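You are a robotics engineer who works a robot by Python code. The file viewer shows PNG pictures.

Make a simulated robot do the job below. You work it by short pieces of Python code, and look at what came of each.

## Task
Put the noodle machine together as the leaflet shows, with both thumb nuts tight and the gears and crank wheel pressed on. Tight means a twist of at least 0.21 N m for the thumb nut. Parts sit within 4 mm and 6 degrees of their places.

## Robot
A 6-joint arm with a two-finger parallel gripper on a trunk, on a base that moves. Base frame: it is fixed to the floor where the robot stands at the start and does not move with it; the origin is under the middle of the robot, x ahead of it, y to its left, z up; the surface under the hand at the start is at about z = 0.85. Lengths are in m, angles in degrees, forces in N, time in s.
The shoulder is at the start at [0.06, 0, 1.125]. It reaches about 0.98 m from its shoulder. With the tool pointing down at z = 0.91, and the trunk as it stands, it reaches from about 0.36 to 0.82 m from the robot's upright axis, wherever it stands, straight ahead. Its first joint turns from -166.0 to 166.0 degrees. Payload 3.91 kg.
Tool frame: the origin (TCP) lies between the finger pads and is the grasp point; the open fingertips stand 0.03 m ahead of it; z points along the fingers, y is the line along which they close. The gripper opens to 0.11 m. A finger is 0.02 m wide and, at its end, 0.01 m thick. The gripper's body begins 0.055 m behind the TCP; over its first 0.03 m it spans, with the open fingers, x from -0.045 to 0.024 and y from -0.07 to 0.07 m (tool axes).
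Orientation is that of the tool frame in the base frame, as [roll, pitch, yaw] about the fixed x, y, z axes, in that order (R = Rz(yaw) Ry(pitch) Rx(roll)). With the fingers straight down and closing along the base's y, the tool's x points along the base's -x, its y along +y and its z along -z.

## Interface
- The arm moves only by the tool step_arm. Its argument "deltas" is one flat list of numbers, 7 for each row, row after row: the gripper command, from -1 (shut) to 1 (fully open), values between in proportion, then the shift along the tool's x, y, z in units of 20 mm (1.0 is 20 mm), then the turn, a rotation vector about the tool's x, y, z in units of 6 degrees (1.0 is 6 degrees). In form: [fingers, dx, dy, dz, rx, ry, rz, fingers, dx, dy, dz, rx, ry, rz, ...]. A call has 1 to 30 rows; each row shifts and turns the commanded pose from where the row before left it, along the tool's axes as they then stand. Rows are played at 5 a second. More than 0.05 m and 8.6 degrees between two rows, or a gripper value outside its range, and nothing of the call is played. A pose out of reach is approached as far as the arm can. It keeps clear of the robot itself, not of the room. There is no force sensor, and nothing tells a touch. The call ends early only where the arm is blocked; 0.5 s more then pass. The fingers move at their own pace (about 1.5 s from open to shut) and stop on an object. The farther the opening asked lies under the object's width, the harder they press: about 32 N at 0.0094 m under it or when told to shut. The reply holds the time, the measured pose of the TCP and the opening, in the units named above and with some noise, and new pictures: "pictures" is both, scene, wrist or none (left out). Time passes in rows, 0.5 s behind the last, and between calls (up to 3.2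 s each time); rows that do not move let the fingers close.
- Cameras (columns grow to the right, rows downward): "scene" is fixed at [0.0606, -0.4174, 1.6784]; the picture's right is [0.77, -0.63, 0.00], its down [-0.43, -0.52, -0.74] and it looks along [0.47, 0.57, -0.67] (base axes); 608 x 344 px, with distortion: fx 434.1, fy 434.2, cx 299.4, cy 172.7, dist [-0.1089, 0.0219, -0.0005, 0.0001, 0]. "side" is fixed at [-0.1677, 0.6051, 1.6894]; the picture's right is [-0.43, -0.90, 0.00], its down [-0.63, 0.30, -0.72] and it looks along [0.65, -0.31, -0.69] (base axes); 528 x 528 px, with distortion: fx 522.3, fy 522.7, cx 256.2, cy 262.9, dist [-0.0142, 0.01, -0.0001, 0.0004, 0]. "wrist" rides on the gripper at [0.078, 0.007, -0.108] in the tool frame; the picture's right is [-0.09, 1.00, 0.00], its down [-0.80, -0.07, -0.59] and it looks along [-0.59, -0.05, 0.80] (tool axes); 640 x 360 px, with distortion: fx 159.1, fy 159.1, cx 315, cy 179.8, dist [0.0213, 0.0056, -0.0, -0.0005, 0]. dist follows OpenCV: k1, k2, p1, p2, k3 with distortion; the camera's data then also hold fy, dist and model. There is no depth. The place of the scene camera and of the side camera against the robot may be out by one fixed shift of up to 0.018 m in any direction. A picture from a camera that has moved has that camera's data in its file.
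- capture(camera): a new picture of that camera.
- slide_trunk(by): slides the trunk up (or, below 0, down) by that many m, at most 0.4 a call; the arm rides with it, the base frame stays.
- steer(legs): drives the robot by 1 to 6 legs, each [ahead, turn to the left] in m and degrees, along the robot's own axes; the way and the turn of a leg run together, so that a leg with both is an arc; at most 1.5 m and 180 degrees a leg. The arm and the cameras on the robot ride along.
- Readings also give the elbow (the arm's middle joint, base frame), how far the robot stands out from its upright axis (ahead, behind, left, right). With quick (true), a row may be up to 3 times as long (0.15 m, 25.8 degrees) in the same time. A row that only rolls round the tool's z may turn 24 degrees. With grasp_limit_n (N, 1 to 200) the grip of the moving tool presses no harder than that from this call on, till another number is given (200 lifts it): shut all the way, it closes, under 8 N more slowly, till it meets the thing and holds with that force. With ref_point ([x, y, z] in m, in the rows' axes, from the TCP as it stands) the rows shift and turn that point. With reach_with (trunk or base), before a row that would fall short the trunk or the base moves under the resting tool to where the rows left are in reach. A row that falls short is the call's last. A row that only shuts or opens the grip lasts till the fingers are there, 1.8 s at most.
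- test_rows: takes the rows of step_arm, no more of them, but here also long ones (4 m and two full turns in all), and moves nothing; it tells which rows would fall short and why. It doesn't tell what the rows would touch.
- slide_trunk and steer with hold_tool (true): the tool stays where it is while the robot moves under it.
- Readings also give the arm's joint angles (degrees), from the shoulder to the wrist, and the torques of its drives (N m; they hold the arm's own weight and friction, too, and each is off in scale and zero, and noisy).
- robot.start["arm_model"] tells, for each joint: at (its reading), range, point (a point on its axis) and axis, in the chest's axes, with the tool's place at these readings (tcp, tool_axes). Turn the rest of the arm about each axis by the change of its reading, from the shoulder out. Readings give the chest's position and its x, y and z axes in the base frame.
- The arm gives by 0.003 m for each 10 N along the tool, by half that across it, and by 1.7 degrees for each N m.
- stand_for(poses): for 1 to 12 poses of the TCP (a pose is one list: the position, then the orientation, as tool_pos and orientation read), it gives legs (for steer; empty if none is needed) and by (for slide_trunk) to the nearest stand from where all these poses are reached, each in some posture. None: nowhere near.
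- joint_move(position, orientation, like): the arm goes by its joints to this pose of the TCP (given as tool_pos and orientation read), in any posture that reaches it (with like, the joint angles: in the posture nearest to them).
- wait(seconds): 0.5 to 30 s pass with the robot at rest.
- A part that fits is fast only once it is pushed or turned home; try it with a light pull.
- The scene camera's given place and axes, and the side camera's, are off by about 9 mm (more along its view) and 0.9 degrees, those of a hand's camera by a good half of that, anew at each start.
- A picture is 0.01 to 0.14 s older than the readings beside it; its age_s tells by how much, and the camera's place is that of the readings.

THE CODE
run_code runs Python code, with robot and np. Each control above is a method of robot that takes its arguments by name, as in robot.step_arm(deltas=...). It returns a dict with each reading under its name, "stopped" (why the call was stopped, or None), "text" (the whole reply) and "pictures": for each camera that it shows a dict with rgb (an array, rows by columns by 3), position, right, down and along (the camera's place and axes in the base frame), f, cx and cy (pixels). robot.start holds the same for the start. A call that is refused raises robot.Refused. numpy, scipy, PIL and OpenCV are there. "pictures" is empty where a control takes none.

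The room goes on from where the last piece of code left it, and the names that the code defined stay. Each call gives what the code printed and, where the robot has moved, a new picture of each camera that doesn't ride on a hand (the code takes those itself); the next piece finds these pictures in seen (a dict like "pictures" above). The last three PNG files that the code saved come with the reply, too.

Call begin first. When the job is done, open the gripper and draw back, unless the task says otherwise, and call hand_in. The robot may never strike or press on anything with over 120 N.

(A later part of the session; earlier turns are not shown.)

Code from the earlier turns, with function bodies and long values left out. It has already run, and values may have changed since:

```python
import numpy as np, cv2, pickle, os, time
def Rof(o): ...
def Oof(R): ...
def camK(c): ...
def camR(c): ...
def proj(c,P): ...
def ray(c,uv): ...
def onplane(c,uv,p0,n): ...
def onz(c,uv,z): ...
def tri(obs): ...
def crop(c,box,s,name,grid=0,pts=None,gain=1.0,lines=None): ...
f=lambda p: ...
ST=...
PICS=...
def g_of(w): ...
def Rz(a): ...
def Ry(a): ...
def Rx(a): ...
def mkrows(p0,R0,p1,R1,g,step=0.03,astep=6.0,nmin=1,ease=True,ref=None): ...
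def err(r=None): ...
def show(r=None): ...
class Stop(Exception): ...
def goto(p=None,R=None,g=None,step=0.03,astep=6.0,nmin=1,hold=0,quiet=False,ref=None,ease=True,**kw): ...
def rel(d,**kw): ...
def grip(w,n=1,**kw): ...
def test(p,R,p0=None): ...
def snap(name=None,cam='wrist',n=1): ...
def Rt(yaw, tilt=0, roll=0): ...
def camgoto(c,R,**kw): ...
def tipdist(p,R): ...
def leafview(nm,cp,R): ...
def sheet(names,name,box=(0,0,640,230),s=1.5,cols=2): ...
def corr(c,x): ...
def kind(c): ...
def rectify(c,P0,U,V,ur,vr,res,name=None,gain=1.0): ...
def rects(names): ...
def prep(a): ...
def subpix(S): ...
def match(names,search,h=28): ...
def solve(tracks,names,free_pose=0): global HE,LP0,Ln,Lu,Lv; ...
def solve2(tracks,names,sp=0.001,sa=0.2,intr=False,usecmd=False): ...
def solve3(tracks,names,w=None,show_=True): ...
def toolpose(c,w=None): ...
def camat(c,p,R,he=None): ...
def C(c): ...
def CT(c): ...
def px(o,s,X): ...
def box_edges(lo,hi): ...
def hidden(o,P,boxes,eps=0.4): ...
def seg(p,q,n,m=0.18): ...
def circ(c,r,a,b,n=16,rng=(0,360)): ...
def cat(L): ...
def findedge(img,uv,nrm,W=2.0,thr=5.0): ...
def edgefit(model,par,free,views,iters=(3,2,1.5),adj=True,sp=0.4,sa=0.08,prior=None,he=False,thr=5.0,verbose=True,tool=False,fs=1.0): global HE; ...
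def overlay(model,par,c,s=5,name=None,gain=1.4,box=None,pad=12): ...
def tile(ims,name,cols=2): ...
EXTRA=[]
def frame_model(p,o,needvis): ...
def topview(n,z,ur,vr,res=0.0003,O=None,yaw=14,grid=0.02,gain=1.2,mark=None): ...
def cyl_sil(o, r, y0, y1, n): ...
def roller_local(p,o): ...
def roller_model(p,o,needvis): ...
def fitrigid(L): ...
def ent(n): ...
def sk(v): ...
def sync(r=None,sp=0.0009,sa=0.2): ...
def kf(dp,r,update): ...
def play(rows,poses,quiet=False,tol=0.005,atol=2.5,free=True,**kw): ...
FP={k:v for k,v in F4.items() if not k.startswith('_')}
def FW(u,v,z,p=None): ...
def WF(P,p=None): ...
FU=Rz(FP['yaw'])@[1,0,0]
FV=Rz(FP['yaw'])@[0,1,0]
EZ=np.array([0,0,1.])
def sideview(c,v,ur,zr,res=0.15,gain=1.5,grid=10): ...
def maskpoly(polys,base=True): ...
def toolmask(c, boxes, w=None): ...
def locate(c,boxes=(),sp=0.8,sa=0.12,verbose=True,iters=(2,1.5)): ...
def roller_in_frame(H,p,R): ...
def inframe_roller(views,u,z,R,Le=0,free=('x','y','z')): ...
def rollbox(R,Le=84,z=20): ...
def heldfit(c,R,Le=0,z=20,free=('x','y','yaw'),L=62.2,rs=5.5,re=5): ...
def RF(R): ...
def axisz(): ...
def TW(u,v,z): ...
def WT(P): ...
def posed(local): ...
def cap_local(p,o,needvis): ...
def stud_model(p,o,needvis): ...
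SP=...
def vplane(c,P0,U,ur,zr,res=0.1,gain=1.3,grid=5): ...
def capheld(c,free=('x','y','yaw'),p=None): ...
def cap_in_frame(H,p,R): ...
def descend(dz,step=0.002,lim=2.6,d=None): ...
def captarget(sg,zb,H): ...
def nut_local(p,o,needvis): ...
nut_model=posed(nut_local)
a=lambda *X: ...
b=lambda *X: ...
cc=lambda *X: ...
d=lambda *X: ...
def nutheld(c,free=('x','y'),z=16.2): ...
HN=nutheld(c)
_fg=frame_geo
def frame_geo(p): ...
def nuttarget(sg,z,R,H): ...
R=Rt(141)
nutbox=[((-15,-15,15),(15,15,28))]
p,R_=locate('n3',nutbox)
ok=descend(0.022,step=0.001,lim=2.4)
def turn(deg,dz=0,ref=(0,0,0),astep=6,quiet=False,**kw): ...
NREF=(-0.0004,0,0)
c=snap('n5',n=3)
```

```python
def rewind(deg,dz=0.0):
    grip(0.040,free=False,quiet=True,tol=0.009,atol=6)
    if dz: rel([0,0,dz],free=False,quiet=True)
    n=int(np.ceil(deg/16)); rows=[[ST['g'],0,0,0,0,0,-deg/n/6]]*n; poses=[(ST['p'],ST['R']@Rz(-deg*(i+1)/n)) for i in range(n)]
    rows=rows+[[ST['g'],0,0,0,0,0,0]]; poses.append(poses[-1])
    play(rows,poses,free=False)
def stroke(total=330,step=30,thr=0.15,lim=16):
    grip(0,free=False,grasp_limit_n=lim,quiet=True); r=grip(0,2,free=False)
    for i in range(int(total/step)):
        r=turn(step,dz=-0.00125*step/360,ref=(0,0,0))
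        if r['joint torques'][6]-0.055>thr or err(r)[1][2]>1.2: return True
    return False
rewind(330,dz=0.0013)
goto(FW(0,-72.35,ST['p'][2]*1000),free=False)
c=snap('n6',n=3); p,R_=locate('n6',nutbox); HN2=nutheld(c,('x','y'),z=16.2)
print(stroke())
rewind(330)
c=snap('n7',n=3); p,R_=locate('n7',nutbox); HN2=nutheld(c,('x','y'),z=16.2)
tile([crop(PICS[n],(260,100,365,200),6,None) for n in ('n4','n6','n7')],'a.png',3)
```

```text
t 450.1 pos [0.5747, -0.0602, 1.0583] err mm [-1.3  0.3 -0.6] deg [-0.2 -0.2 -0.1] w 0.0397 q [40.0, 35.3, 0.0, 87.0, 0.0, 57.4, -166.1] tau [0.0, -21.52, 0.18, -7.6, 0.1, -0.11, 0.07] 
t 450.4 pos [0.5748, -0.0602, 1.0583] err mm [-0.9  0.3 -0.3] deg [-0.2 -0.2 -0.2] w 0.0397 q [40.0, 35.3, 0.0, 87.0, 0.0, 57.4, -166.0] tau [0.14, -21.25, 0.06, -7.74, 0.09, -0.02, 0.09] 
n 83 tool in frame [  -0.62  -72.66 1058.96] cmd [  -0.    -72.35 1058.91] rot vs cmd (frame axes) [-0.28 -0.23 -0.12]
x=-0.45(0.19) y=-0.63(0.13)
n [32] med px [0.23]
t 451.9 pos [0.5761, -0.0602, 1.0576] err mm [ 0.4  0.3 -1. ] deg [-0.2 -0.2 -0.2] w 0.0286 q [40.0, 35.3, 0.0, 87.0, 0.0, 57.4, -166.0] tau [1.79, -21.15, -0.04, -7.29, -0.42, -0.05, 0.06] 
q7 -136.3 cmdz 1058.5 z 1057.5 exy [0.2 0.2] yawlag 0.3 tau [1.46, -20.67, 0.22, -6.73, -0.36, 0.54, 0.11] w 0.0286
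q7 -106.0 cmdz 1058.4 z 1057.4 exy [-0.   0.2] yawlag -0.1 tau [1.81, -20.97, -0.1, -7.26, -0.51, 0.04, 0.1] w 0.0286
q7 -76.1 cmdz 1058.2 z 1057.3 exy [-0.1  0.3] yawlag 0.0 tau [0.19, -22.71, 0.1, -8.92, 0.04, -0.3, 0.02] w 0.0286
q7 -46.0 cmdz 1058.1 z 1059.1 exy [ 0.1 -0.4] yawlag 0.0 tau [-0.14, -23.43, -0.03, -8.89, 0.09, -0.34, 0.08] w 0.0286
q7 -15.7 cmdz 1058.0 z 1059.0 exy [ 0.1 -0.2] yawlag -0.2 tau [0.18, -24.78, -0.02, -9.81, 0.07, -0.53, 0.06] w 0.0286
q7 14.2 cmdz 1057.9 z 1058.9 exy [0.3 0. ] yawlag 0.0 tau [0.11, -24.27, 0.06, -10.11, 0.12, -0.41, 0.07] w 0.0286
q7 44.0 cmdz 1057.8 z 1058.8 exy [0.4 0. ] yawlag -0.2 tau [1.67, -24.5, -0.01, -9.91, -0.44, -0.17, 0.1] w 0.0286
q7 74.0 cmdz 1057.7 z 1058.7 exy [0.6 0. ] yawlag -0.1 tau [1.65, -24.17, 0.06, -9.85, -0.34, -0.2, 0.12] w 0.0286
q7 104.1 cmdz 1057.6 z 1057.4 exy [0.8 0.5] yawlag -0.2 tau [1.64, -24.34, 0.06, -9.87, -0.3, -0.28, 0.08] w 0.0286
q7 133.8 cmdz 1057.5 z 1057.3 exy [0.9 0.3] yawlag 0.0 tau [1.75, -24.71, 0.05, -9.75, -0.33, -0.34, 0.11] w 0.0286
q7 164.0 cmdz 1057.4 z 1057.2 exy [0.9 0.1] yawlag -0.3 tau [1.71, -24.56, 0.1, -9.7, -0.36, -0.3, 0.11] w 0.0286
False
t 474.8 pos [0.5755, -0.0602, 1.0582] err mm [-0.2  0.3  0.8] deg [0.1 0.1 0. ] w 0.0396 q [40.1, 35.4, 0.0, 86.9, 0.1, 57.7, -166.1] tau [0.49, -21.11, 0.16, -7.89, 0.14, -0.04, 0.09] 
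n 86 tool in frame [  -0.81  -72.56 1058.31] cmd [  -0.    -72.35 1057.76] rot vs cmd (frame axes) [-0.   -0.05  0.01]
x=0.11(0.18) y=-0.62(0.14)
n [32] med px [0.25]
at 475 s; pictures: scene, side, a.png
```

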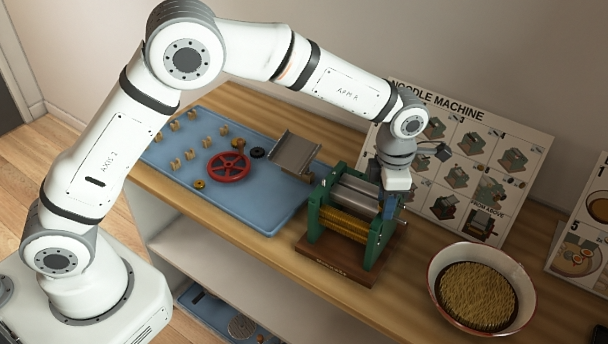

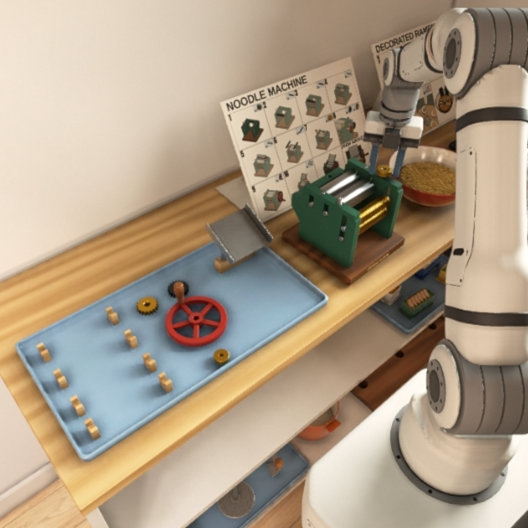

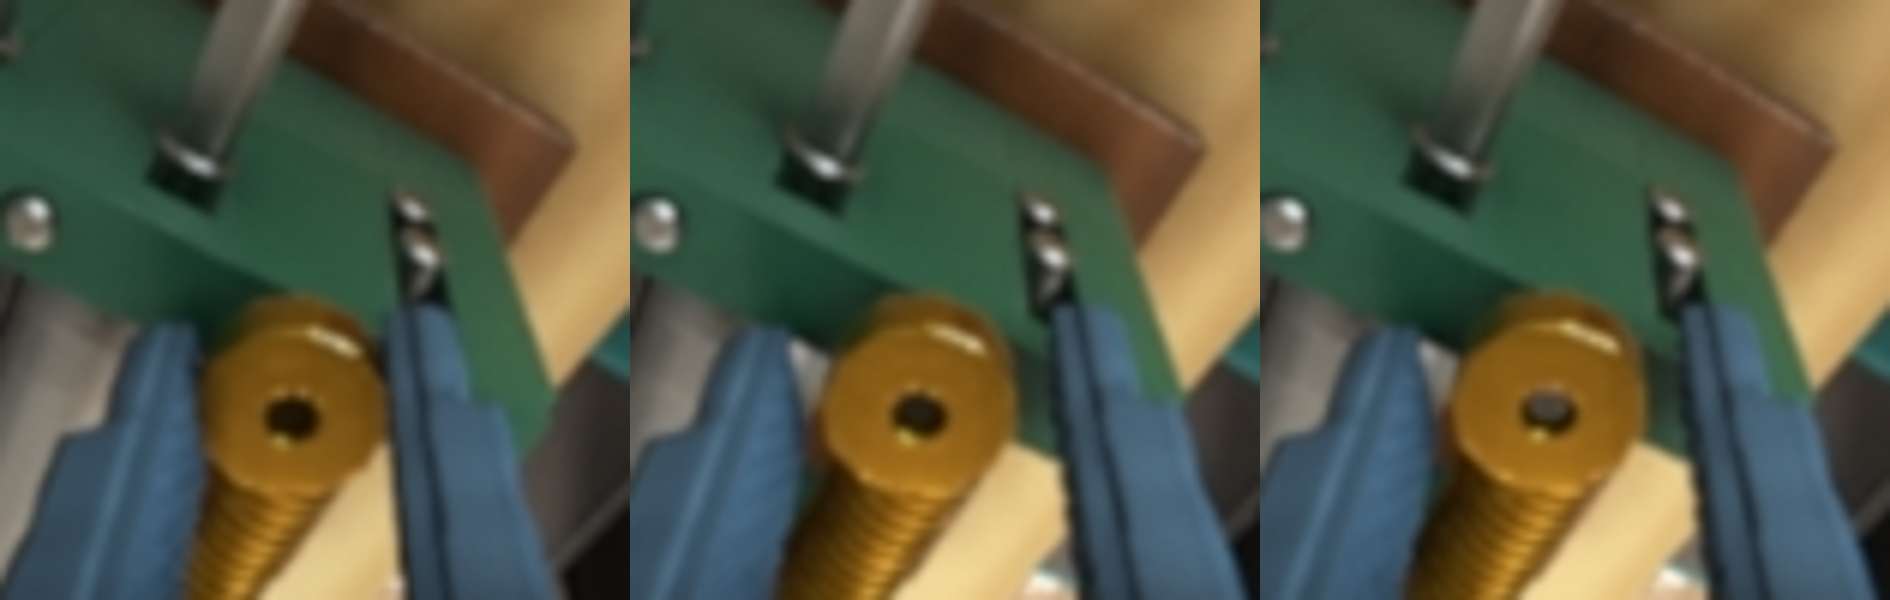

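```python
rel(FU*0.0004-EZ*0.0005,free=False)
for k in range(3):
    t=stroke(step=15)
    print('tight?',t)
    if t: break
    rewind(330)
c=snap('n8',n=3); crop(c,(260,100,365,200),7,'a.png');
```

```text
t 475.4 pos [0.5764, -0.0608, 1.0567] err mm [ 0.3 -0.4 -0.2] deg [ 0.   0.  -0.2] w 0.0396 q [40.1, 35.5, 0.0, 86.9, 0.1, 57.6, -166.0] tau [-0.01, -21.52, 0.23, -7.57, 0.07, -0.12, 0.13] 
t 476.8 pos [0.5758, -0.0605, 1.0582] err mm [-0.3 -0.1  1.3] deg [-0.1  0.1 -0.2] w 0.0286 q [40.0, 35.5, 0.0, 86.9, 0.0, 57.6, -165.9] tau [-0.43, -21.11, -0.08, -6.26, 0.16, 0.34, 0.07] 
q7 -150.7 cmdz 1056.9 z 1058.1 exy [-0.3 -0.1] yawlag -0.3 tau [0.12, -20.92, -0.15, -7.28, 0.21, -0.11, 0.13] w 0.0286
q7 -135.9 cmdz 1056.8 z 1058.1 exy [-0.3 -0.1] yawlag -0.2 tau [0.05, -24.52, 0.03, -9.4, 0.13, -0.2, 0.08] w 0.0286
q7 -121.2 cmdz 1056.8 z 1058.0 exy [-0.4 -0.2] yawlag 0.0 tau [0.15, -24.68, 0.11, -10.08, 0.13, -0.42, 0.04] w 0.0286
q7 -106.1 cmdz 1056.7 z 1058.0 exy [-0.5 -0.2] yawlag 0.0 tau [-0.1, -24.43, 0.2, -9.6, 0.1, -0.46, 0.08] w 0.0286
q7 -90.9 cmdz 1056.7 z 1057.9 exy [-0.5 -0.1] yawlag -0.2 tau [-0.04, -24.58, 0.2, -10.27, 0.16, -0.44, 0.11] w 0.0286
q7 -76.1 cmdz 1056.6 z 1057.9 exy [-0.6 -0.1] yawlag 0.1 tau [-0.09, -24.63, 0.1, -10.03, 0.1, -0.47, 0.02] w 0.0286
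q7 -61.0 cmdz 1056.5 z 1057.8 exy [-0.6 -0.1] yawlag 0.0 tau [-0.18, -24.51, -0.03, -10.13, 0.12, -0.38, 0.08] w 0.0286
q7 -45.8 cmdz 1056.5 z 1057.8 exy [-0.6 -0. ] yawlag -0.1 tau [0.08, -24.63, -0.06, -9.99, 0.13, -0.43, 0.09] w 0.0286
q7 -31.0 cmdz 1056.4 z 1057.7 exy [-0.6 -0. ] yawlag 0.0 tau [0.3, -24.75, 0.02, -11.27, -0.08, -0.82, -0.01] w 0.0286
q7 -16.1 cmdz 1056.4 z 1057.7 exy [-0.5  0.1] yawlag 0.0 tau [0.42, -24.62, 0.15, -10.75, -0.14, -0.91, -0.04] w 0.0286
q7 -0.7 cmdz 1056.3 z 1057.7 exy [-0.6  0.2] yawlag -0.3 tau [0.44, -24.75, -0.12, -10.99, 0.09, -0.84, 0.06] w 0.0286
q7 13.9 cmdz 1056.3 z 1058.2 exy [-1.3  0.5] yawlag 0.1 tau [0.63, -24.88, 0.06, -10.83, 0.05, -0.84, 0.04] w 0.0286
q7 29.3 cmdz 1056.2 z 1058.2 exy [-1.2  0.5] yawlag -0.4 tau [0.29, -24.56, 0.03, -11.02, 0.13, -0.72, 0.06] w 0.0286
q7 44.2 cmdz 1056.2 z 1058.2 exy [-1.2  0.5] yawlag -0.2 tau [-0.14, -24.89, -0.01, -9.78, -0.04, -0.55, 0.1] w 0.0286
q7 58.9 cmdz 1056.1 z 1058.1 exy [-1.2  0.5] yawlag 0.2 tau [0.16, -24.53, -0.24, -9.9, 0.14, -0.4, 0.05] w 0.0286
q7 74.0 cmdz 1056.1 z 1058.1 exy [-1.2  0.5] yawlag 0.0 tau [-0.17, -24.41, 0.08, -9.95, 0.18, -0.41, 0.06] w 0.0286
q7 89.2 cmdz 1056.0 z 1058.0 exy [-1.2  0.4] yawlag -0.3 tau [0.01, -24.56, -0.05, -10.05, 0.14, -0.44, 0.08] w 0.0286
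q7 103.9 cmdz 1056.0 z 1058.0 exy [-1.1  0.4] yawlag 0.1 tau [0.06, -24.6, -0.16, -9.91, 0.18, -0.43, 0.05] w 0.0286
q7 119.1 cmdz 1055.9 z 1057.9 exy [-1.1  0.4] yawlag -0.2 tau [-0.15, -24.54, 0.01, -10.09, 0.17, -0.46, 0.07] w 0.0286
q7 133.9 cmdz 1055.9 z 1057.9 exy [-1.1  0.4] yawlag 0.1 tau [0.15, -24.77, 0.21, -9.95, 0.15, -0.5, 0.02] w 0.0286
q7 149.0 cmdz 1055.8 z 1057.8 exy [-1.1  0.3] yawlag -0.2 tau [0.04, -24.54, -0.05, -9.88, 0.15, -0.48, 0.08] w 0.0286
q7 163.7 cmdz 1055.8 z 1057.8 exy [-1.1  0.3] yawlag 0.1 tau [-0.1, -24.71, -0.04, -10.08, 0.19, -0.46, 0.0] w 0.0286
tight? False
t 506.6 pos [0.5759, -0.0599, 1.0585] err mm [-0.2  0.5  2.7] deg [-0.3 -0.2 -0.1] w 0.0395 q [40.0, 35.4, 0.0, 87.1, -0.1, 57.3, -165.9] tau [0.24, -21.57, -0.14, -7.34, 0.09, -0.16, 0.07] 
t 508.0 pos [0.5762, -0.06, 1.0583] err mm [0.1 0.4 2.5] deg [ 0.   0.2 -0.1] w 0.0285 q [40.0, 35.6, 0.0, 86.7, 0.0, 57.8, -166.0] tau [-0.13, -21.52, -0.05, -7.32, 0.1, -0.33, 0.02] 
q7 -150.9 cmdz 1055.7 z 1058.2 exy [0.1 0.3] yawlag -0.1 tau [-0.09, -21.09, 0.12, -7.31, 0.13, -0.16, 0.07] w 0.0285
q7 -135.7 cmdz 1055.7 z 1058.2 exy [0.1 0.3] yawlag -0.3 tau [-0.16, -24.49, -0.12, -9.1, 0.05, -0.31, 0.04] w 0.0285
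q7 -121.1 cmdz 1055.6 z 1058.1 exy [0.  0.3] yawlag -0.1 tau [0.0, -24.72, -0.07, -9.9, 0.11, -0.47, 0.03] w 0.0285
q7 -106.0 cmdz 1055.6 z 1058.1 exy [0.  0.3] yawlag -0.1 tau [0.08, -24.88, 0.0, -10.01, 0.13, -0.42, 0.06] w 0.0285
q7 -90.8 cmdz 1055.5 z 1058.0 exy [-0.1  0.3] yawlag -0.3 tau [-0.01, -24.7, 0.05, -10.14, 0.12, -0.43, 0.07] w 0.0285
q7 -76.1 cmdz 1055.5 z 1056.8 exy [ 1.  -0.4] yawlag -0.1 tau [-0.17, -25.03, 0.24, -9.96, 0.12, -0.44, 0.02] w 0.0285
q7 -60.8 cmdz 1055.4 z 1056.8 exy [ 0.9 -0.4] yawlag -0.3 tau [-0.08, -24.32, 0.06, -9.9, 0.04, -0.48, 0.04] w 0.0285
q7 -46.1 cmdz 1055.4 z 1056.7 exy [ 0.9 -0.3] yawlag -0.1 tau [-0.06, -24.88, 0.06, -9.93, 0.11, -0.46, 0.04] w 0.0285
q7 -30.9 cmdz 1055.3 z 1056.7 exy [ 0.9 -0.3] yawlag -0.3 tau [0.19, -24.58, 0.31, -10.1, 0.22, -0.41, 0.05] w 0.0285
q7 -16.2 cmdz 1055.2 z 1056.6 exy [ 0.9 -0.2] yawlag 0.0 tau [0.06, -24.69, -0.1, -9.93, 0.24, -0.51, 0.02] w 0.0285
q7 -0.9 cmdz 1055.2 z 1056.6 exy [ 0.9 -0.2] yawlag -0.3 tau [0.08, -24.57, -0.01, -9.96, 0.1, -0.42, 0.09] w 0.0285
q7 13.9 cmdz 1055.1 z 1056.5 exy [ 0.9 -0.1] yawlag 0.1 tau [0.12, -24.56, -0.06, -9.88, 0.11, -0.43, 0.03] w 0.0285
q7 29.1 cmdz 1055.1 z 1056.5 exy [ 0.9 -0.1] yawlag -0.3 tau [-0.02, -24.57, -0.12, -9.88, 0.14, -0.46, 0.1] w 0.0285
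q7 44.0 cmdz 1055.0 z 1056.4 exy [ 0.9 -0.1] yawlag -0.1 tau [-0.21, -24.54, 0.04, -9.94, 0.17, -0.5, 0.04] w 0.0285
q7 59.0 cmdz 1055.0 z 1056.4 exy [ 1. -0.] yawlag 0.0 tau [-0.18, -24.56, 0.04, -10.0, 0.15, -0.4, 0.02] w 0.0285
q7 74.3 cmdz 1054.9 z 1056.3 exy [ 1.1 -0. ] yawlag -0.3 tau [-0.04, -26.3, 0.19, -11.07, 0.22, -0.57, 0.09] w 0.0285
q7 89.1 cmdz 1054.9 z 1056.3 exy [ 1.1 -0. ] yawlag -0.2 tau [0.03, -24.78, 0.0, -10.28, 0.13, -0.52, 0.01] w 0.0285
q7 104.3 cmdz 1054.8 z 1056.6 exy [0.  0.6] yawlag -0.2 tau [-0.09, -24.42, 0.2, -10.09, 0.13, -0.41, 0.08] w 0.0285
q7 119.2 cmdz 1054.8 z 1056.6 exy [0.  0.5] yawlag -0.2 tau [-0.15, -24.43, 0.02, -10.15, 0.02, -0.4, 0.01] w 0.0285
q7 134.2 cmdz 1054.7 z 1056.5 exy [0.1 0.5] yawlag -0.1 tau [-0.03, -25.92, 0.0, -11.35, 0.12, -0.54, 0.04] w 0.0285
q7 149.1 cmdz 1054.7 z 1056.5 exy [0.1 0.4] yawlag -0.3 tau [0.27, -26.47, 0.03, -10.99, 0.21, -0.64, 0.12] w 0.0285
q7 164.2 cmdz 1054.6 z 1056.5 exy [0.1 0.3] yawlag -0.2 tau [0.02, -26.18, 0.03, -11.3, 0.24, -0.52, 0.12] w 0.0285
tight? False
t 538.0 pos [0.5764, -0.0588, 1.0587] err mm [0.3 1.6 4.1] deg [ 0.1  0.2 -0.2] w 0.0398 q [40.0, 35.5, 0.0, 86.6, 0.1, 58.0, -165.9] tau [-0.06, -21.92, 0.06, -7.51, -0.02, -0.12, 0.03] 
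t 539.6 pos [0.5763, -0.0589, 1.0583] err mm [0.2 1.5 3.7] deg [-0.2 -0.2 -0.5] w 0.0288 q [40.0, 35.4, 0.0, 87.0, 0.0, 57.4, -165.5] tau [-0.07, -20.98, 0.13, -7.48, 0.13, -0.2, 0.05] 
q7 -150.4 cmdz 1054.6 z 1058.2 exy [0.1 1.5] yawlag -0.6 tau [-0.46, -20.71, -0.07, -6.88, 0.15, 0.4, 0.05] w 0.0288
q7 -135.9 cmdz 1054.5 z 1057.6 exy [ 0.5 -0.1] yawlag -0.1 tau [0.45, -21.45, 0.28, -7.33, 0.12, -0.04, 0.03] w 0.0288
q7 -120.9 cmdz 1054.5 z 1057.6 exy [ 0.5 -0.1] yawlag -0.1 tau [0.11, -21.27, -0.02, -7.38, 0.04, -0.24, -0.01] w 0.0288
q7 -105.6 cmdz 1054.4 z 1057.5 exy [ 0.4 -0.1] yawlag -0.4 tau [0.08, -20.91, 0.08, -7.44, 0.07, -0.16, 0.08] w 0.0288
q7 -90.8 cmdz 1054.4 z 1057.5 exy [ 0.4 -0.1] yawlag -0.2 tau [-0.05, -21.16, -0.12, -7.68, 0.13, -0.17, 0.03] w 0.0288
q7 -75.6 cmdz 1054.3 z 1057.4 exy [ 0.3 -0.1] yawlag -0.4 tau [-0.01, -21.69, 0.0, -7.88, 0.08, -0.18, 0.08] w 0.0288
q7 -60.7 cmdz 1054.3 z 1057.4 exy [ 0.3 -0. ] yawlag -0.3 tau [0.22, -22.67, 0.35, -8.78, 0.11, -0.13, 0.0] w 0.0288
q7 -45.9 cmdz 1054.2 z 1057.4 exy [ 0.3 -0. ] yawlag 0.0 tau [0.43, -24.07, 0.16, -10.39, -0.04, -0.73, 0.09] w 0.0288
q7 -30.9 cmdz 1054.2 z 1057.4 exy [ 0.3 -0. ] yawlag -0.2 tau [0.55, -22.85, 0.07, -9.87, 0.05, -0.68, 0.24] w 0.0288
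tight? True
at 550 s; pictures: scene, side, a.png
```

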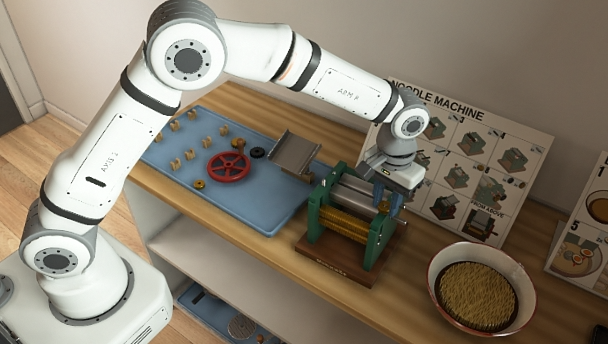

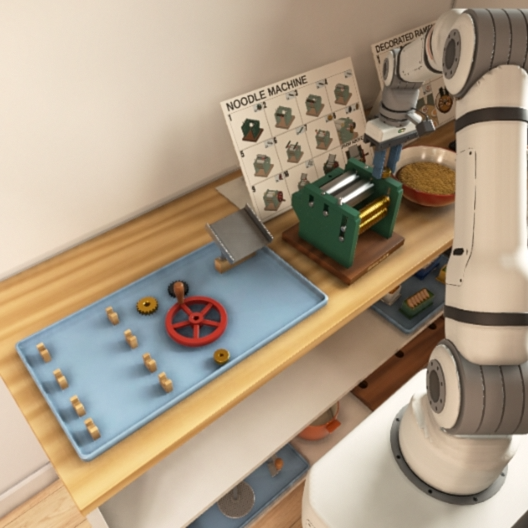

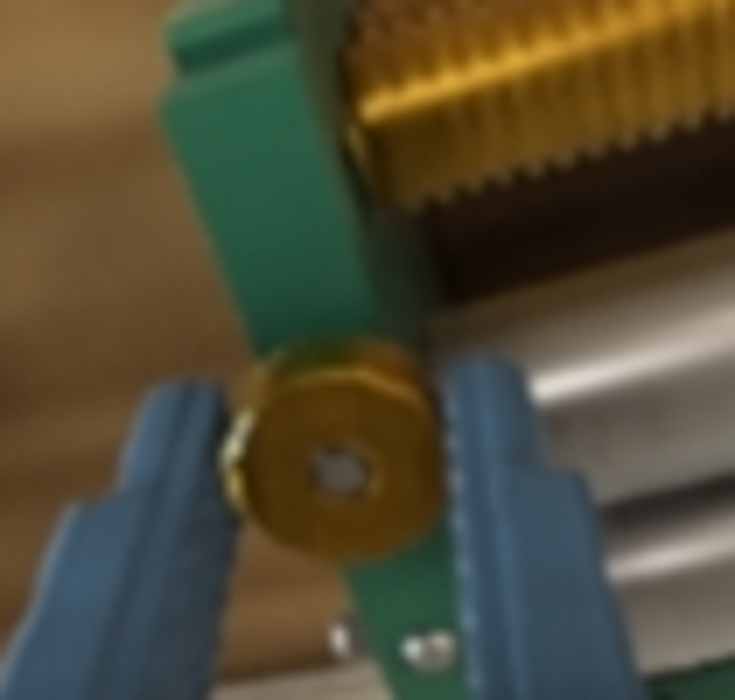

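```python
def tq(n=6):
    v=[]
    for i in range(n):
        r=robot.wait(seconds=0.5); v.append(r['joint torques'])
    ST['last']=r; v=np.array(v); return v.mean(0),v.std(0)/np.sqrt(n)
m,s=tq(8); print('held',m[6],s[6])
grip(0.040,free=False,tol=0.009)
ST['p'][2]=1.0584; ST['P']=np.diag([0.0006**2]*3+[np.radians(0.1)**2]*3)
m0,s=tq(10); T0=m0[6]; print('zero',T0,s[6])
rel([0,0,-0.004],free=False)
grip(0,free=False,grasp_limit_n=24); grip(0,2,free=False)
m,s=tq(5); print('gripped',m[6]-T0)
for i in range(14):
    turn(3,hold=1); m,s=tq(5); print('   net torque %.3f +- %.3f'%(m[6]-T0,s[6]))
    if m[6]-T0>0.31: break
c=snap('n9',n=3); crop(c,(260,100,365,200),7,'a.png');
```

```text
held 0.11125000000000002 0.017627880970213065
t 554.7 pos [0.5759, -0.059, 1.0594] err mm [-0.2  1.4  5.2] deg [-0.1 -0.3 -0.5] w 0.0397 q [40.0, 35.3, 0.0, 87.0, 0.1, 57.4, -30.6] tau [0.31, -21.23, 0.11, -7.53, 0.01, -0.06, 0.02] 
zero 0.05 0.00547722557505166
t 560.4 pos [0.5764, -0.061, 1.053] err mm [ 0.3 -0.6 -1.4] deg [ 0.  -0.2 -0.5] w 0.0397 q [40.0, 35.6, 0.0, 87.2, 0.1, 56.9, -30.7] tau [-0.01, -21.85, -0.02, -7.38, 0.03, -0.07, 0.04] 
t 561.4 pos [0.5764, -0.0608, 1.0529] err mm [ 0.3 -0.4 -1.5] deg [ 0.  -0.2 -0.5] w 0.0285 q [40.0, 35.7, 0.0, 87.2, 0.1, 56.9, -30.7] tau [1.58, -20.62, 0.14, -7.6, -0.43, -0.04, 0.04] 
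t 561.9 pos [0.5764, -0.0608, 1.0529] err mm [ 0.3 -0.4 -1.5] deg [ 0.  -0.2 -0.5] w 0.0285 q [40.0, 35.7, 0.0, 87.2, 0.1, 57.0, -30.7] tau [1.59, -21.54, -0.04, -7.2, -0.35, -0.18, 0.04] 
gripped 0.011999999999999997
q7 -28.2 cmdz 1054.4 z 1052.9 exy [ 0.3 -0.4] yawlag 0.1 tau [0.22, -22.43, -0.07, -8.53, 0.08, -0.2, 0.2] w 0.0285
   net torque 0.062 +- 0.016
q7 -25.1 cmdz 1054.4 z 1052.9 exy [ 0.3 -0.4] yawlag 0.1 tau [1.53, -22.74, -0.01, -8.59, -0.29, -0.03, 0.25] w 0.0285
   net torque 0.070 +- 0.015
q7 -22.3 cmdz 1054.4 z 1052.9 exy [ 0.3 -0.5] yawlag 0.1 tau [2.09, -22.63, -0.05, -8.36, -0.31, -0.11, 0.23] w 0.0285
   net torque 0.074 +- 0.015
q7 -19.2 cmdz 1054.4 z 1052.9 exy [ 0.3 -0.5] yawlag 0.0 tau [1.83, -22.72, 0.05, -8.41, -0.29, -0.13, 0.25] w 0.0285
   net torque 0.100 +- 0.019
q7 -16.1 cmdz 1054.4 z 1052.9 exy [ 0.3 -0.5] yawlag 0.0 tau [0.41, -22.82, 0.04, -8.62, 0.22, -0.33, 0.21] w 0.0285
   net torque 0.080 +- 0.006
q7 -13.0 cmdz 1054.4 z 1052.9 exy [ 0.3 -0.5] yawlag -0.1 tau [-0.24, -22.54, 0.25, -8.78, 0.09, -0.29, 0.23] w 0.0285
   net torque 0.086 +- 0.016
q7 -10.1 cmdz 1054.4 z 1052.9 exy [ 0.3 -0.6] yawlag -0.1 tau [1.91, -22.84, -0.01, -8.46, -0.25, -0.12, 0.27] w 0.0285
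   net torque 0.114 +- 0.013
q7 -7.2 cmdz 1054.4 z 1052.9 exy [ 0.3 -0.6] yawlag 0.0 tau [0.75, -22.56, -0.16, -8.78, 0.34, -0.18, 0.28] w 0.0285
   net torque 0.108 +- 0.017
q7 -4.4 cmdz 1054.4 z 1052.9 exy [ 0.3 -0.6] yawlag 0.2 tau [0.19, -22.71, -0.03, -8.78, 0.35, -0.29, 0.33] w 0.0285
   net torque 0.112 +- 0.015
q7 -1.5 cmdz 1054.4 z 1052.9 exy [ 0.3 -0.7] yawlag 0.2 tau [0.13, -22.8, -0.02, -8.99, 0.12, -0.16, 0.31] w 0.0285
   net torque 0.138 +- 0.021
q7 1.4 cmdz 1054.4 z 1052.9 exy [ 0.3 -0.7] yawlag 0.3 tau [0.12, -23.17, 0.04, -8.62, 0.18, -0.27, 0.36] w 0.0285
   net torque 0.106 +- 0.028
q7 4.5 cmdz 1054.4 z 1052.9 exy [ 0.3 -0.7] yawlag 0.3 tau [0.14, -23.84, 0.19, -9.67, 0.31, -0.29, 0.3] w 0.0285
   net torque 0.090 +- 0.026
q7 7.6 cmdz 1054.4 z 1052.8 exy [ 0.3 -0.8] yawlag 0.2 tau [0.2, -23.56, 0.07, -9.01, 0.37, -0.37, 0.37] w 0.0285
   net torque 0.116 +- 0.018
q7 10.3 cmdz 1054.4 z 1052.8 exy [ 0.2 -0.8] yawlag 0.4 tau [0.48, -22.95, 0.21, -8.71, 0.34, -0.19, 0.41] w 0.0285
   net torque 0.124 +- 0.019
at 608 s; pictures: scene, side, a.png
```

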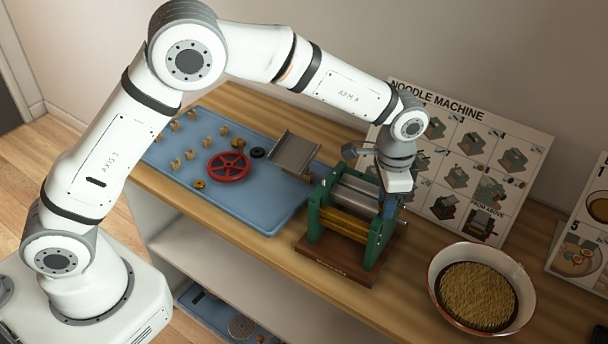

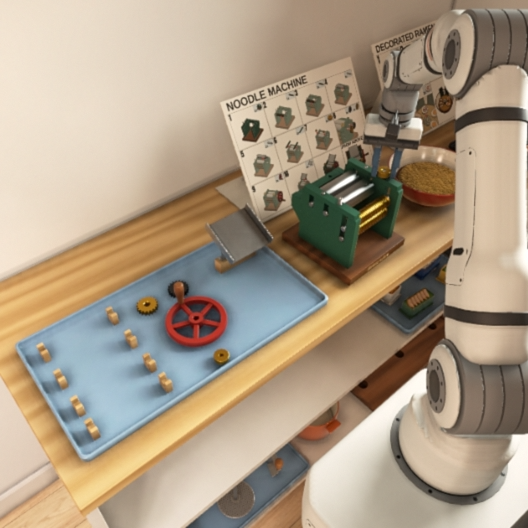

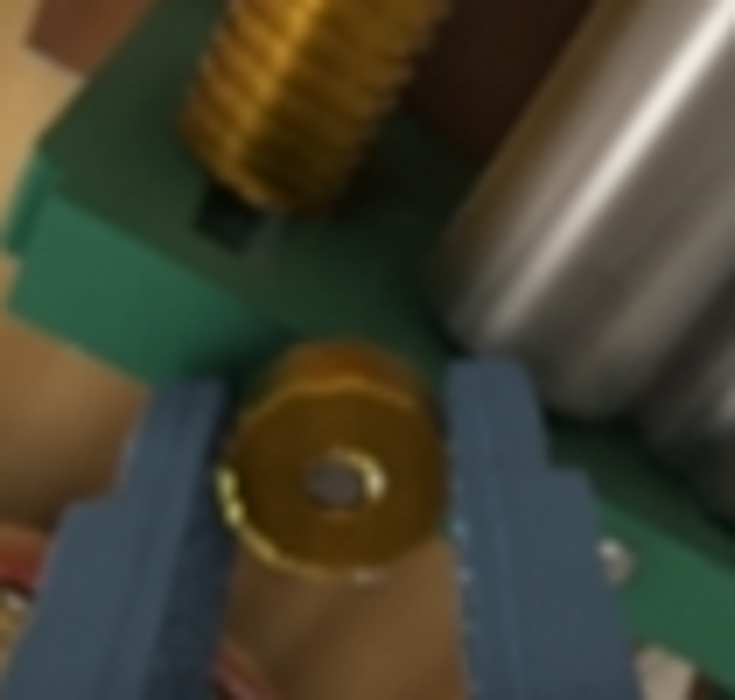

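```python
grip(0.042,free=False,grasp_limit_n=200,tol=0.009)
ST['P']=np.diag([0.001**2]*3+[np.radians(0.15)**2]*3)
rel([0,0,0.06],step=0.012)
EXTRA.append(((-15,-87,1022),(15,-57,1039)))
Pn=TW(-64.4,2.45,0)
goto([0.50,0.15,1.12],Rt(21.5),astep=8,step=0.03,g=g_of(0.040))
goto(Pn+[0,0,1.05],step=0.035)
goto(Pn+[0,0,0.917],step=0.02,hold=2)
c=snap('m1',n=3); c['mask']=toolmask(c,[])
q=edgefit(nut_model,dict(x=Pn[0]*1e3,y=Pn[1]*1e3,z=874.6,yaw=21.5,a=14.5,h=15.5,r=3.9,toponly=1),['x','y'],[c],adj=False,iters=(2,1.5)); print(WT(np.array([q['x'],q['y'],q['z']])/1000))
im1=overlay(nut_model,q,C(c),7,box=(255,100,365,200))
print('finger corners u',[WT(ST['p']+ST['R']@[x,y,0])[0].round(1) for x in (-.01,.01) for y in (-.03,.03)])
im1.save('a.png')
```

```text
t 609.1 pos [0.5751, -0.0588, 1.0531] err mm [-1.   1.6 -1.3] deg [ 0.1 -0.1 -0.5] w 0.0425 q [40.0, 35.7, 0.0, 87.2, 0.2, 57.0, 11.3] tau [0.38, -21.47, -0.08, -8.1, 0.03, 0.03, 0.02] 
t 610.8 pos [0.5758, -0.0597, 1.1142] err mm [-0.1  0.3 -0.1] deg [ 0.  -0.  -0.3] w 0.0425 q [40.1, 32.1, 0.0, 83.4, 0.2, 64.4, 11.3] tau [0.02, -20.4, -0.01, -8.33, 0.08, 0.03, 0.09] 
t 613.0 pos [0.5002, 0.1493, 1.1185] err mm [-0.1 -0.6 -0.7] deg [-0.1  0.  -0.2] w 0.0395 q [20.1, 14.9, 0.0, 109.5, -0.2, 55.6, -26.2] tau [0.69, -14.29, 0.02, -7.79, 0.11, -0.02, 0.03] 
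t 615.6 pos [0.3883, 0.4068, 1.051] err mm [ 0.9 -0.1  0.5] deg [ 0.1 -0.2  0.2] w 0.0395 q [-16.5, 14.1, 0.0, 123.5, -0.1, 42.1, 9.9] tau [0.71, -13.55, 0.15, -6.24, 0.1, -0.14, 0.0] 
t 617.6 pos [0.3849, 0.4076, 0.916] err mm [-1.4  0.7 -0.8] deg [ 0.1 -0.1  0.1] w 0.0395 q [-16.7, 30.5, 0.0, 127.3, 0.0, 22.0, 10.1] tau [-0.09, -16.3, -0.15, -4.28, -0.01, -0.13, 0.08] 
x=385.35(0.16) y=405.91(0.15)
n [33] med px [0.16]
[-66.1379   1.9721 874.6   ]
finger corners u [np.float64(-51.2), np.float64(-59.0), np.float64(-71.0), np.float64(-78.8)]
at 618 s; pictures: scene, side, a.png
```

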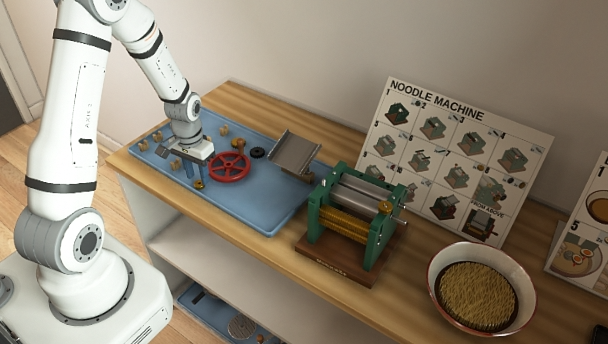

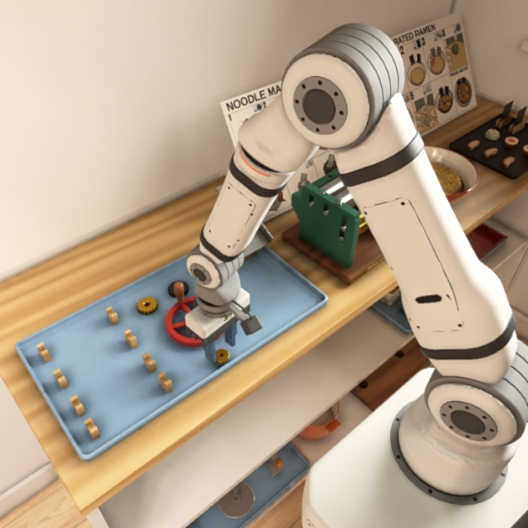

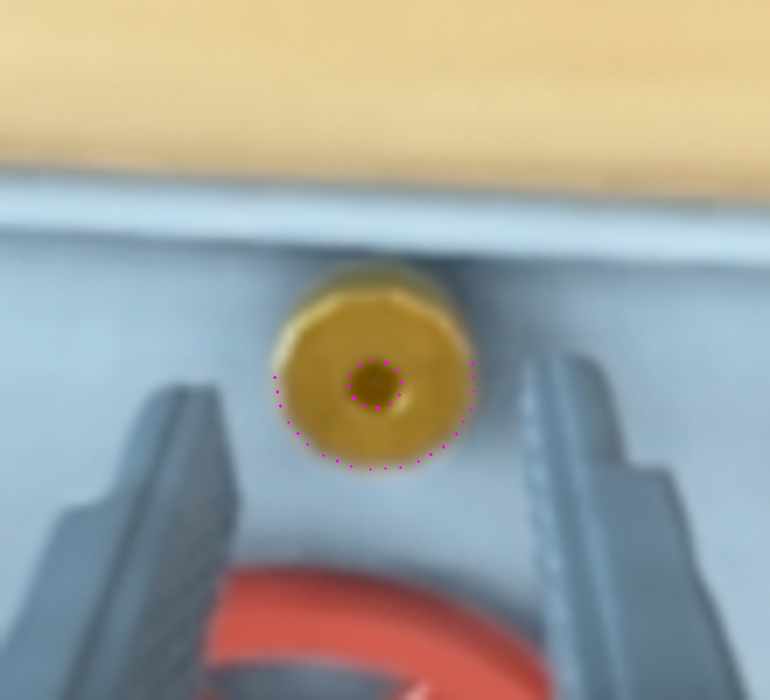

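```python
p,R=toolpose(c); d=np.array([q['x'],q['y'],0])/1000-p; d[2]=0; print(d*1000)
rel(d*0.7,g=g_of(0.036),free=False)
goto(np.r_[ST['p'][:2],0.8915],step=0.005,hold=1)
grip(0,free=False); grip(0,2,free=False)
rel([0,0,0.012],step=0.003,free=False,tol=0.008)
rel([0,0,0.05],step=0.01,hold=2)
c=snap('m2',n=5); HN=nutheld(c,z=16.6)
im1=overlay(nut_model,HN,CT(c),10,box=(275,120,345,200))
rel([0,0,0.15],step=0.03)
goto(FW(-20,110,1110),Rt(90),astep=8,step=0.025)
R=Rt(153)
goto(nuttarget(1,1100,R,HN),R,astep=8,step=0.02)
goto(nuttarget(1,1074,R,HN),step=0.006,hold=2)
c=snap('m3',n=4); p,R_=locate('m3',nutbox); e=WF(p+R_@np.array([HN['x'],HN['y'],32])/1000); print('nut',e)
tile([im1,overlay(frame_model,FP,C(c),4.5,box=(220,20,400,215))],'a.png')
```

```text
[-0.3665 -1.3225  0.    ]
t 618.4 pos [0.3859, 0.4062, 0.9186] err mm [-0.1  0.2  1.8] deg [ 0.1 -0.1  0.1] w 0.0356 q [-16.5, 30.4, 0.0, 127.4, 0.0, 22.0, 9.9] tau [0.19, -16.08, 0.12, -4.01, 0.02, -0.07, 0.06] 
t 620.2 pos [0.3858, 0.4054, 0.8919] err mm [-0.2 -0.5  0.3] deg [ 0.1 -0.1  0.1] w 0.0356 q [-16.4, 34.0, 0.0, 127.3, 0.0, 18.5, 9.8] tau [0.14, -16.93, -0.03, -3.9, 0.08, -0.14, 0.09] 
t 621.0 pos [0.3873, 0.4051, 0.8925] err mm [ 1.3 -0.8  0.9] deg [ 0.1 -0.1  0.1] w 0.0281 q [-16.4, 33.9, 0.0, 127.3, 0.0, 18.6, 9.8] tau [0.16, -17.12, 0.17, -3.8, 0.01, -0.07, 0.06] 
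t 621.5 pos [0.3873, 0.4051, 0.8925] err mm [ 1.3 -0.8  0.9] deg [ 0.1 -0.1  0.1] w 0.0281 q [-16.4, 33.9, 0.0, 127.3, 0.0, 18.6, 9.8] tau [0.14, -17.06, 0.12, -3.48, 0.05, -0.09, 0.06] 
t 622.9 pos [0.386, 0.4063, 0.9045] err mm [0.  0.4 0.9] deg [ 0.1 -0.1  0.1] w 0.0281 q [-16.5, 32.2, 0.0, 127.4, 0.0, 20.2, 9.8] tau [0.47, -16.63, 0.16, -4.02, 0.1, -0.06, 0.03] 
t 624.5 pos [0.3856, 0.4058, 0.9543] err mm [-0.3 -0.   0.6] deg [ 0.1 -0.1  0.1] w 0.0281 q [-16.5, 25.3, 0.0, 127.1, 0.0, 27.4, 9.9] tau [0.31, -15.22, -0.02, -4.94, 0.06, -0.15, 0.05] 
x=0.57(0.17) y=-0.22(0.16)
n [31] med px [0.3]
t 626.2 pos [0.3865, 0.4072, 1.1048] err mm [0.5 1.1 0.9] deg [-0.1 -0.   0. ] w 0.0281 q [-16.5, 9.0, 0.0, 120.2, 0.0, 50.7, 9.9] tau [0.52, -12.23, -0.12, -7.24, 0.13, -0.16, 0.07] 
t 629.4 pos [0.5006, 0.1064, 1.109] err mm [-0.7 -0.7 -0.5] deg [-0.   0.3 -0.3] w 0.0281 q [25.3, 16.5, 0.0, 108.8, 0.0, 54.9, -100.1] tau [-0.32, -15.64, 0.21, -7.45, -0.04, -0.09, 0.09] 
t 631.6 pos [0.5323, 0.0775, 1.0988] err mm [ 0.9  0.  -0.7] deg [0.2 0.1 0.1] w 0.0281 q [28.0, 21.8, 0.0, 102.6, 0.0, 55.8, -166.2] tau [0.75, -17.56, 0.03, -7.92, 0.03, -0.02, 0.09] 
t 633.3 pos [0.5328, 0.0773, 1.0744] err mm [ 1.4 -0.1  0.7] deg [ 0.1  0.1 -0.1] w 0.0281 q [27.9, 23.6, 0.0, 104.3, 0.0, 52.3, -165.9] tau [0.18, -18.26, 0.0, -7.13, 0.05, -0.06, 0.05] 
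n 56 tool in frame [  -0.18   72.68 1074.09] cmd [  -0.46   72.53 1074.06] rot vs cmd (frame axes) [ 0.05  0.09 -0.11]
nut [   0.3171   72.4837 1042.0894]
at 633 s; pictures: scene, side, a.png
```

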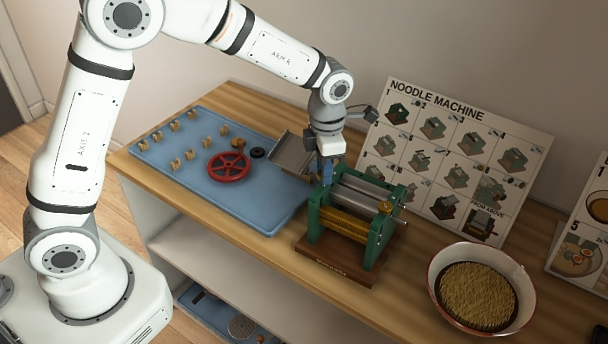

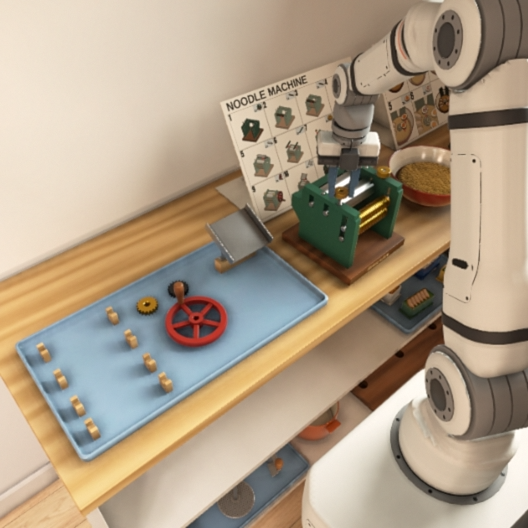

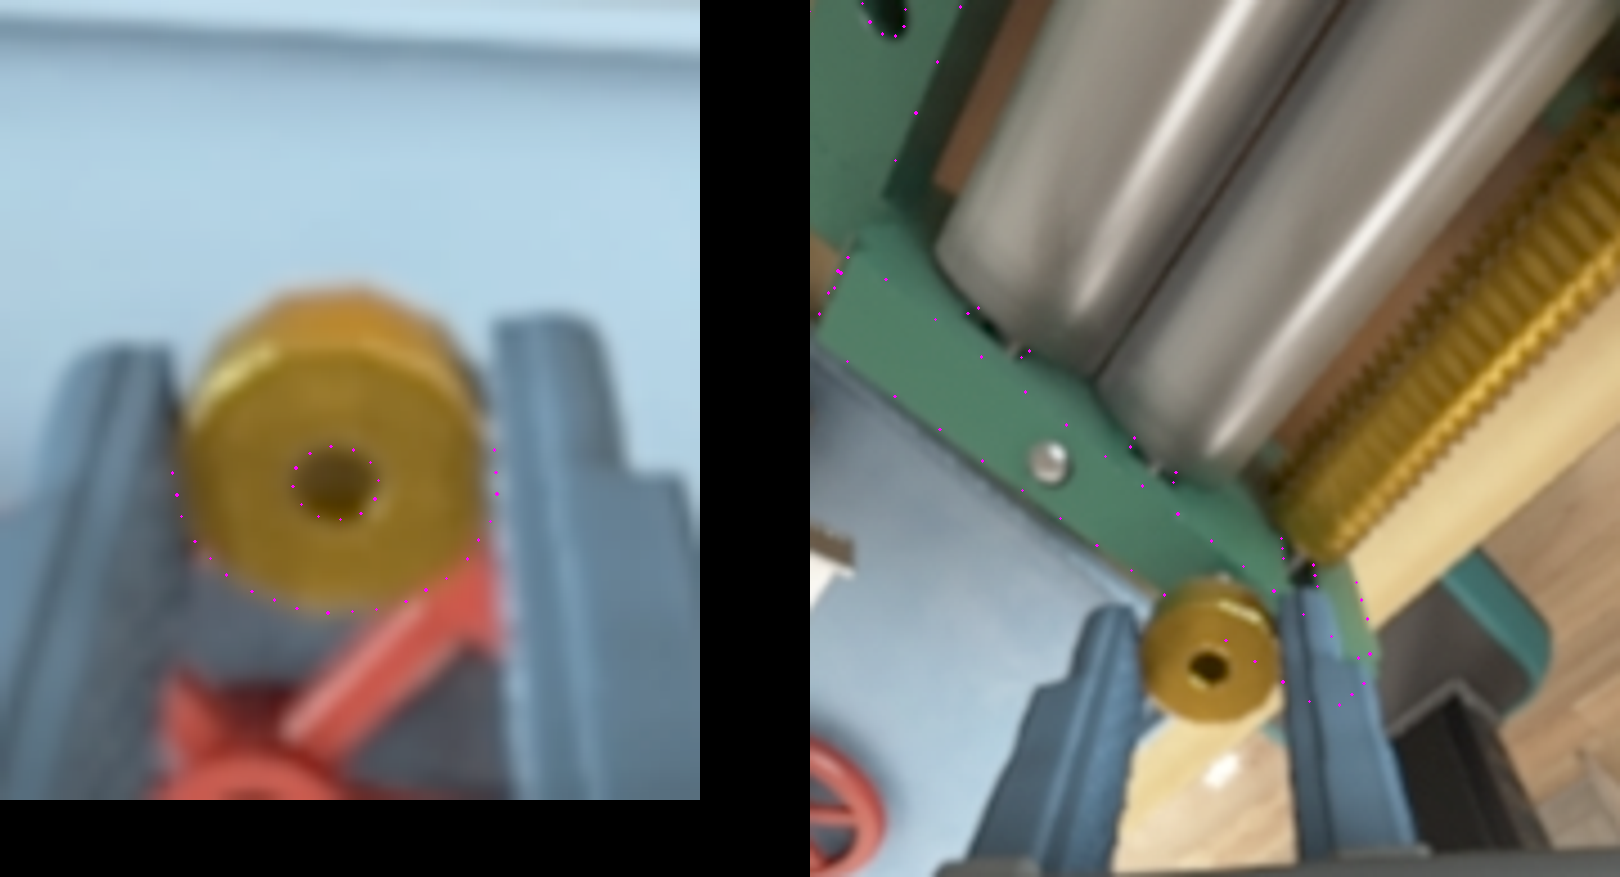

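```python
rel(-FU*0.0003-EZ*0.002,free=False)
ok=descend(0.018,step=0.0015,lim=2.2); print(ok)
zc=ST['last']['tool_pos'][2]; assert 1.058<zc<1.063, zc
goto(np.r_[ST['p'][:2],zc-0.0022],free=False)
def stroke(total=330,step=30,thr=0.13,lim=16,regrip=True,verbose=True):
    if regrip: grip(0,free=False,grasp_limit_n=lim,quiet=True); r=grip(0,2,free=False,quiet=True)
    tt=[];zz=[]
    for i in range(int(total/step)):
        r=turn(step,quiet=True,grasp_limit_n=lim); tt.append(round(r['joint torques'][6]-T0,2)); zz.append(round(r['tool_pos'][2]*1e3,1))
        if tt[-1]>thr or err(r)[1][2]>1.2: print('torque',tt,'z',zz); show(r); return True
    print('torque',tt,'z',zz); show(r); return False
print(stroke(regrip=False))
c=snap('m4',n=3); crop(c,(260,100,365,200),7,'a.png');
```

```text
t 633.9 pos [0.5318, 0.0766, 1.0724] err mm [ 0.7 -0.7  0.7] deg [ 0.1  0.1 -0.1] w 0.0281 q [28.1, 23.7, 0.0, 104.5, 0.1, 52.0, -166.1] tau [0.3, -17.47, -0.1, -7.1, 0.03, -0.17, 0.04] 
cmd [  -0.8   72.5 1070.6] read [  -1.5   72.4 1071.6] lag 1.1 rot [ 0.   0.1 -0.1] tau [0.49, -16.11, -0.07, -6.53, 0.16, 0.2, 0.01] w 0.0281
cmd [  -0.8   72.5 1069.1] read [   0.4   72.3 1070. ] lag 1.0 rot [ 0.   0.1 -0.1] tau [-0.48, -16.63, -0.04, -5.94, 0.09, 0.29, 0.06] w 0.0281
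cmd [  -0.8   72.5 1067.6] read [  -0.6   71.9 1067.3] lag -0.2 rot [ 0.   0.1 -0.1] tau [-0.21, -16.65, -0.04, -6.08, 0.19, 0.57, 0.03] w 0.0281
cmd [  -0.8   72.5 1066.1] read [   0.7   71.7 1066.8] lag 0.8 rot [ 0.   0.1 -0.1] tau [-0.93, -16.8, -0.03, -5.79, 0.23, 0.46, 0.08] w 0.0281
cmd [  -0.8   72.5 1064.6] read [   0.8   71.4 1064.4] lag -0.1 rot [-0.1  0.1 -0.1] tau [-0.51, -16.64, 0.14, -5.97, 0.36, 0.53, 0.05] w 0.0281
cmd [  -0.8   72.5 1063.1] read [   0.4   73.3 1063.3] lag 0.3 rot [-0.1  0.  -0.1] tau [-0.47, -17.02, 0.26, -5.94, 0.52, 0.61, 0.0] w 0.0281
cmd [  -0.8   72.5 1061.6] read [   1.2   72.2 1062.2] lag 0.7 rot [ 0.   0.1 -0.1] tau [-1.25, -16.85, -0.07, -5.3, 0.14, 0.4, 0.08] w 0.0282
cmd [  -0.8   72.5 1060.1] read [   1.2   72.3 1062.2] lag 2.2 rot [ 0.   0.1 -0.1] tau [-0.63, -14.3, 0.17, -4.41, 0.29, 0.26, 0.07] w 0.0281
cmd [  -0.8   72.5 1058.6] read [   1.2   72.3 1062.2] lag 3.7 rot [-0.  -0.  -0.1] tau [-0.59, -12.98, 0.08, -3.92, 0.33, 0.37, 0.07] w 0.0281
False
t 638.5 pos [0.5331, 0.0777, 1.0619] err mm [2.  0.4 2.2] deg [ 0.   0.1 -0.1] w 0.0281 q [28.0, 24.5, 0.0, 105.0, 0.0, 50.5, -165.9] tau [-0.55, -15.26, -0.03, -4.5, 0.24, 0.42, 0.06] 
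torque [np.float64(0.07), np.float64(0.09), np.float64(0.04), np.float64(0.03), np.float64(0.04), np.float64(-0.04), np.float64(0.04), np.float64(0.03), np.float64(0.04), np.float64(0.05), np.float64(0.06)] z [1061.8, 1061.7, 1061.6, 1061.5, 1061.4, 1060.1, 1060.0, 1059.9, 1059.8, 1059.7, 1059.6]
t 655.3 pos [0.5323, 0.0766, 1.0596] err mm [ 1.2 -0.7 -0.1] deg [-0.2 -0.1  0.1] w 0.0285 q [28.0, 24.5, 0.0, 105.3, -0.1, 50.0, 163.8] tau [0.7, -15.73, -0.05, -4.44, 0.04, 0.72, 0.11] 
False
at 655 s; pictures: scene, side, a.png
```

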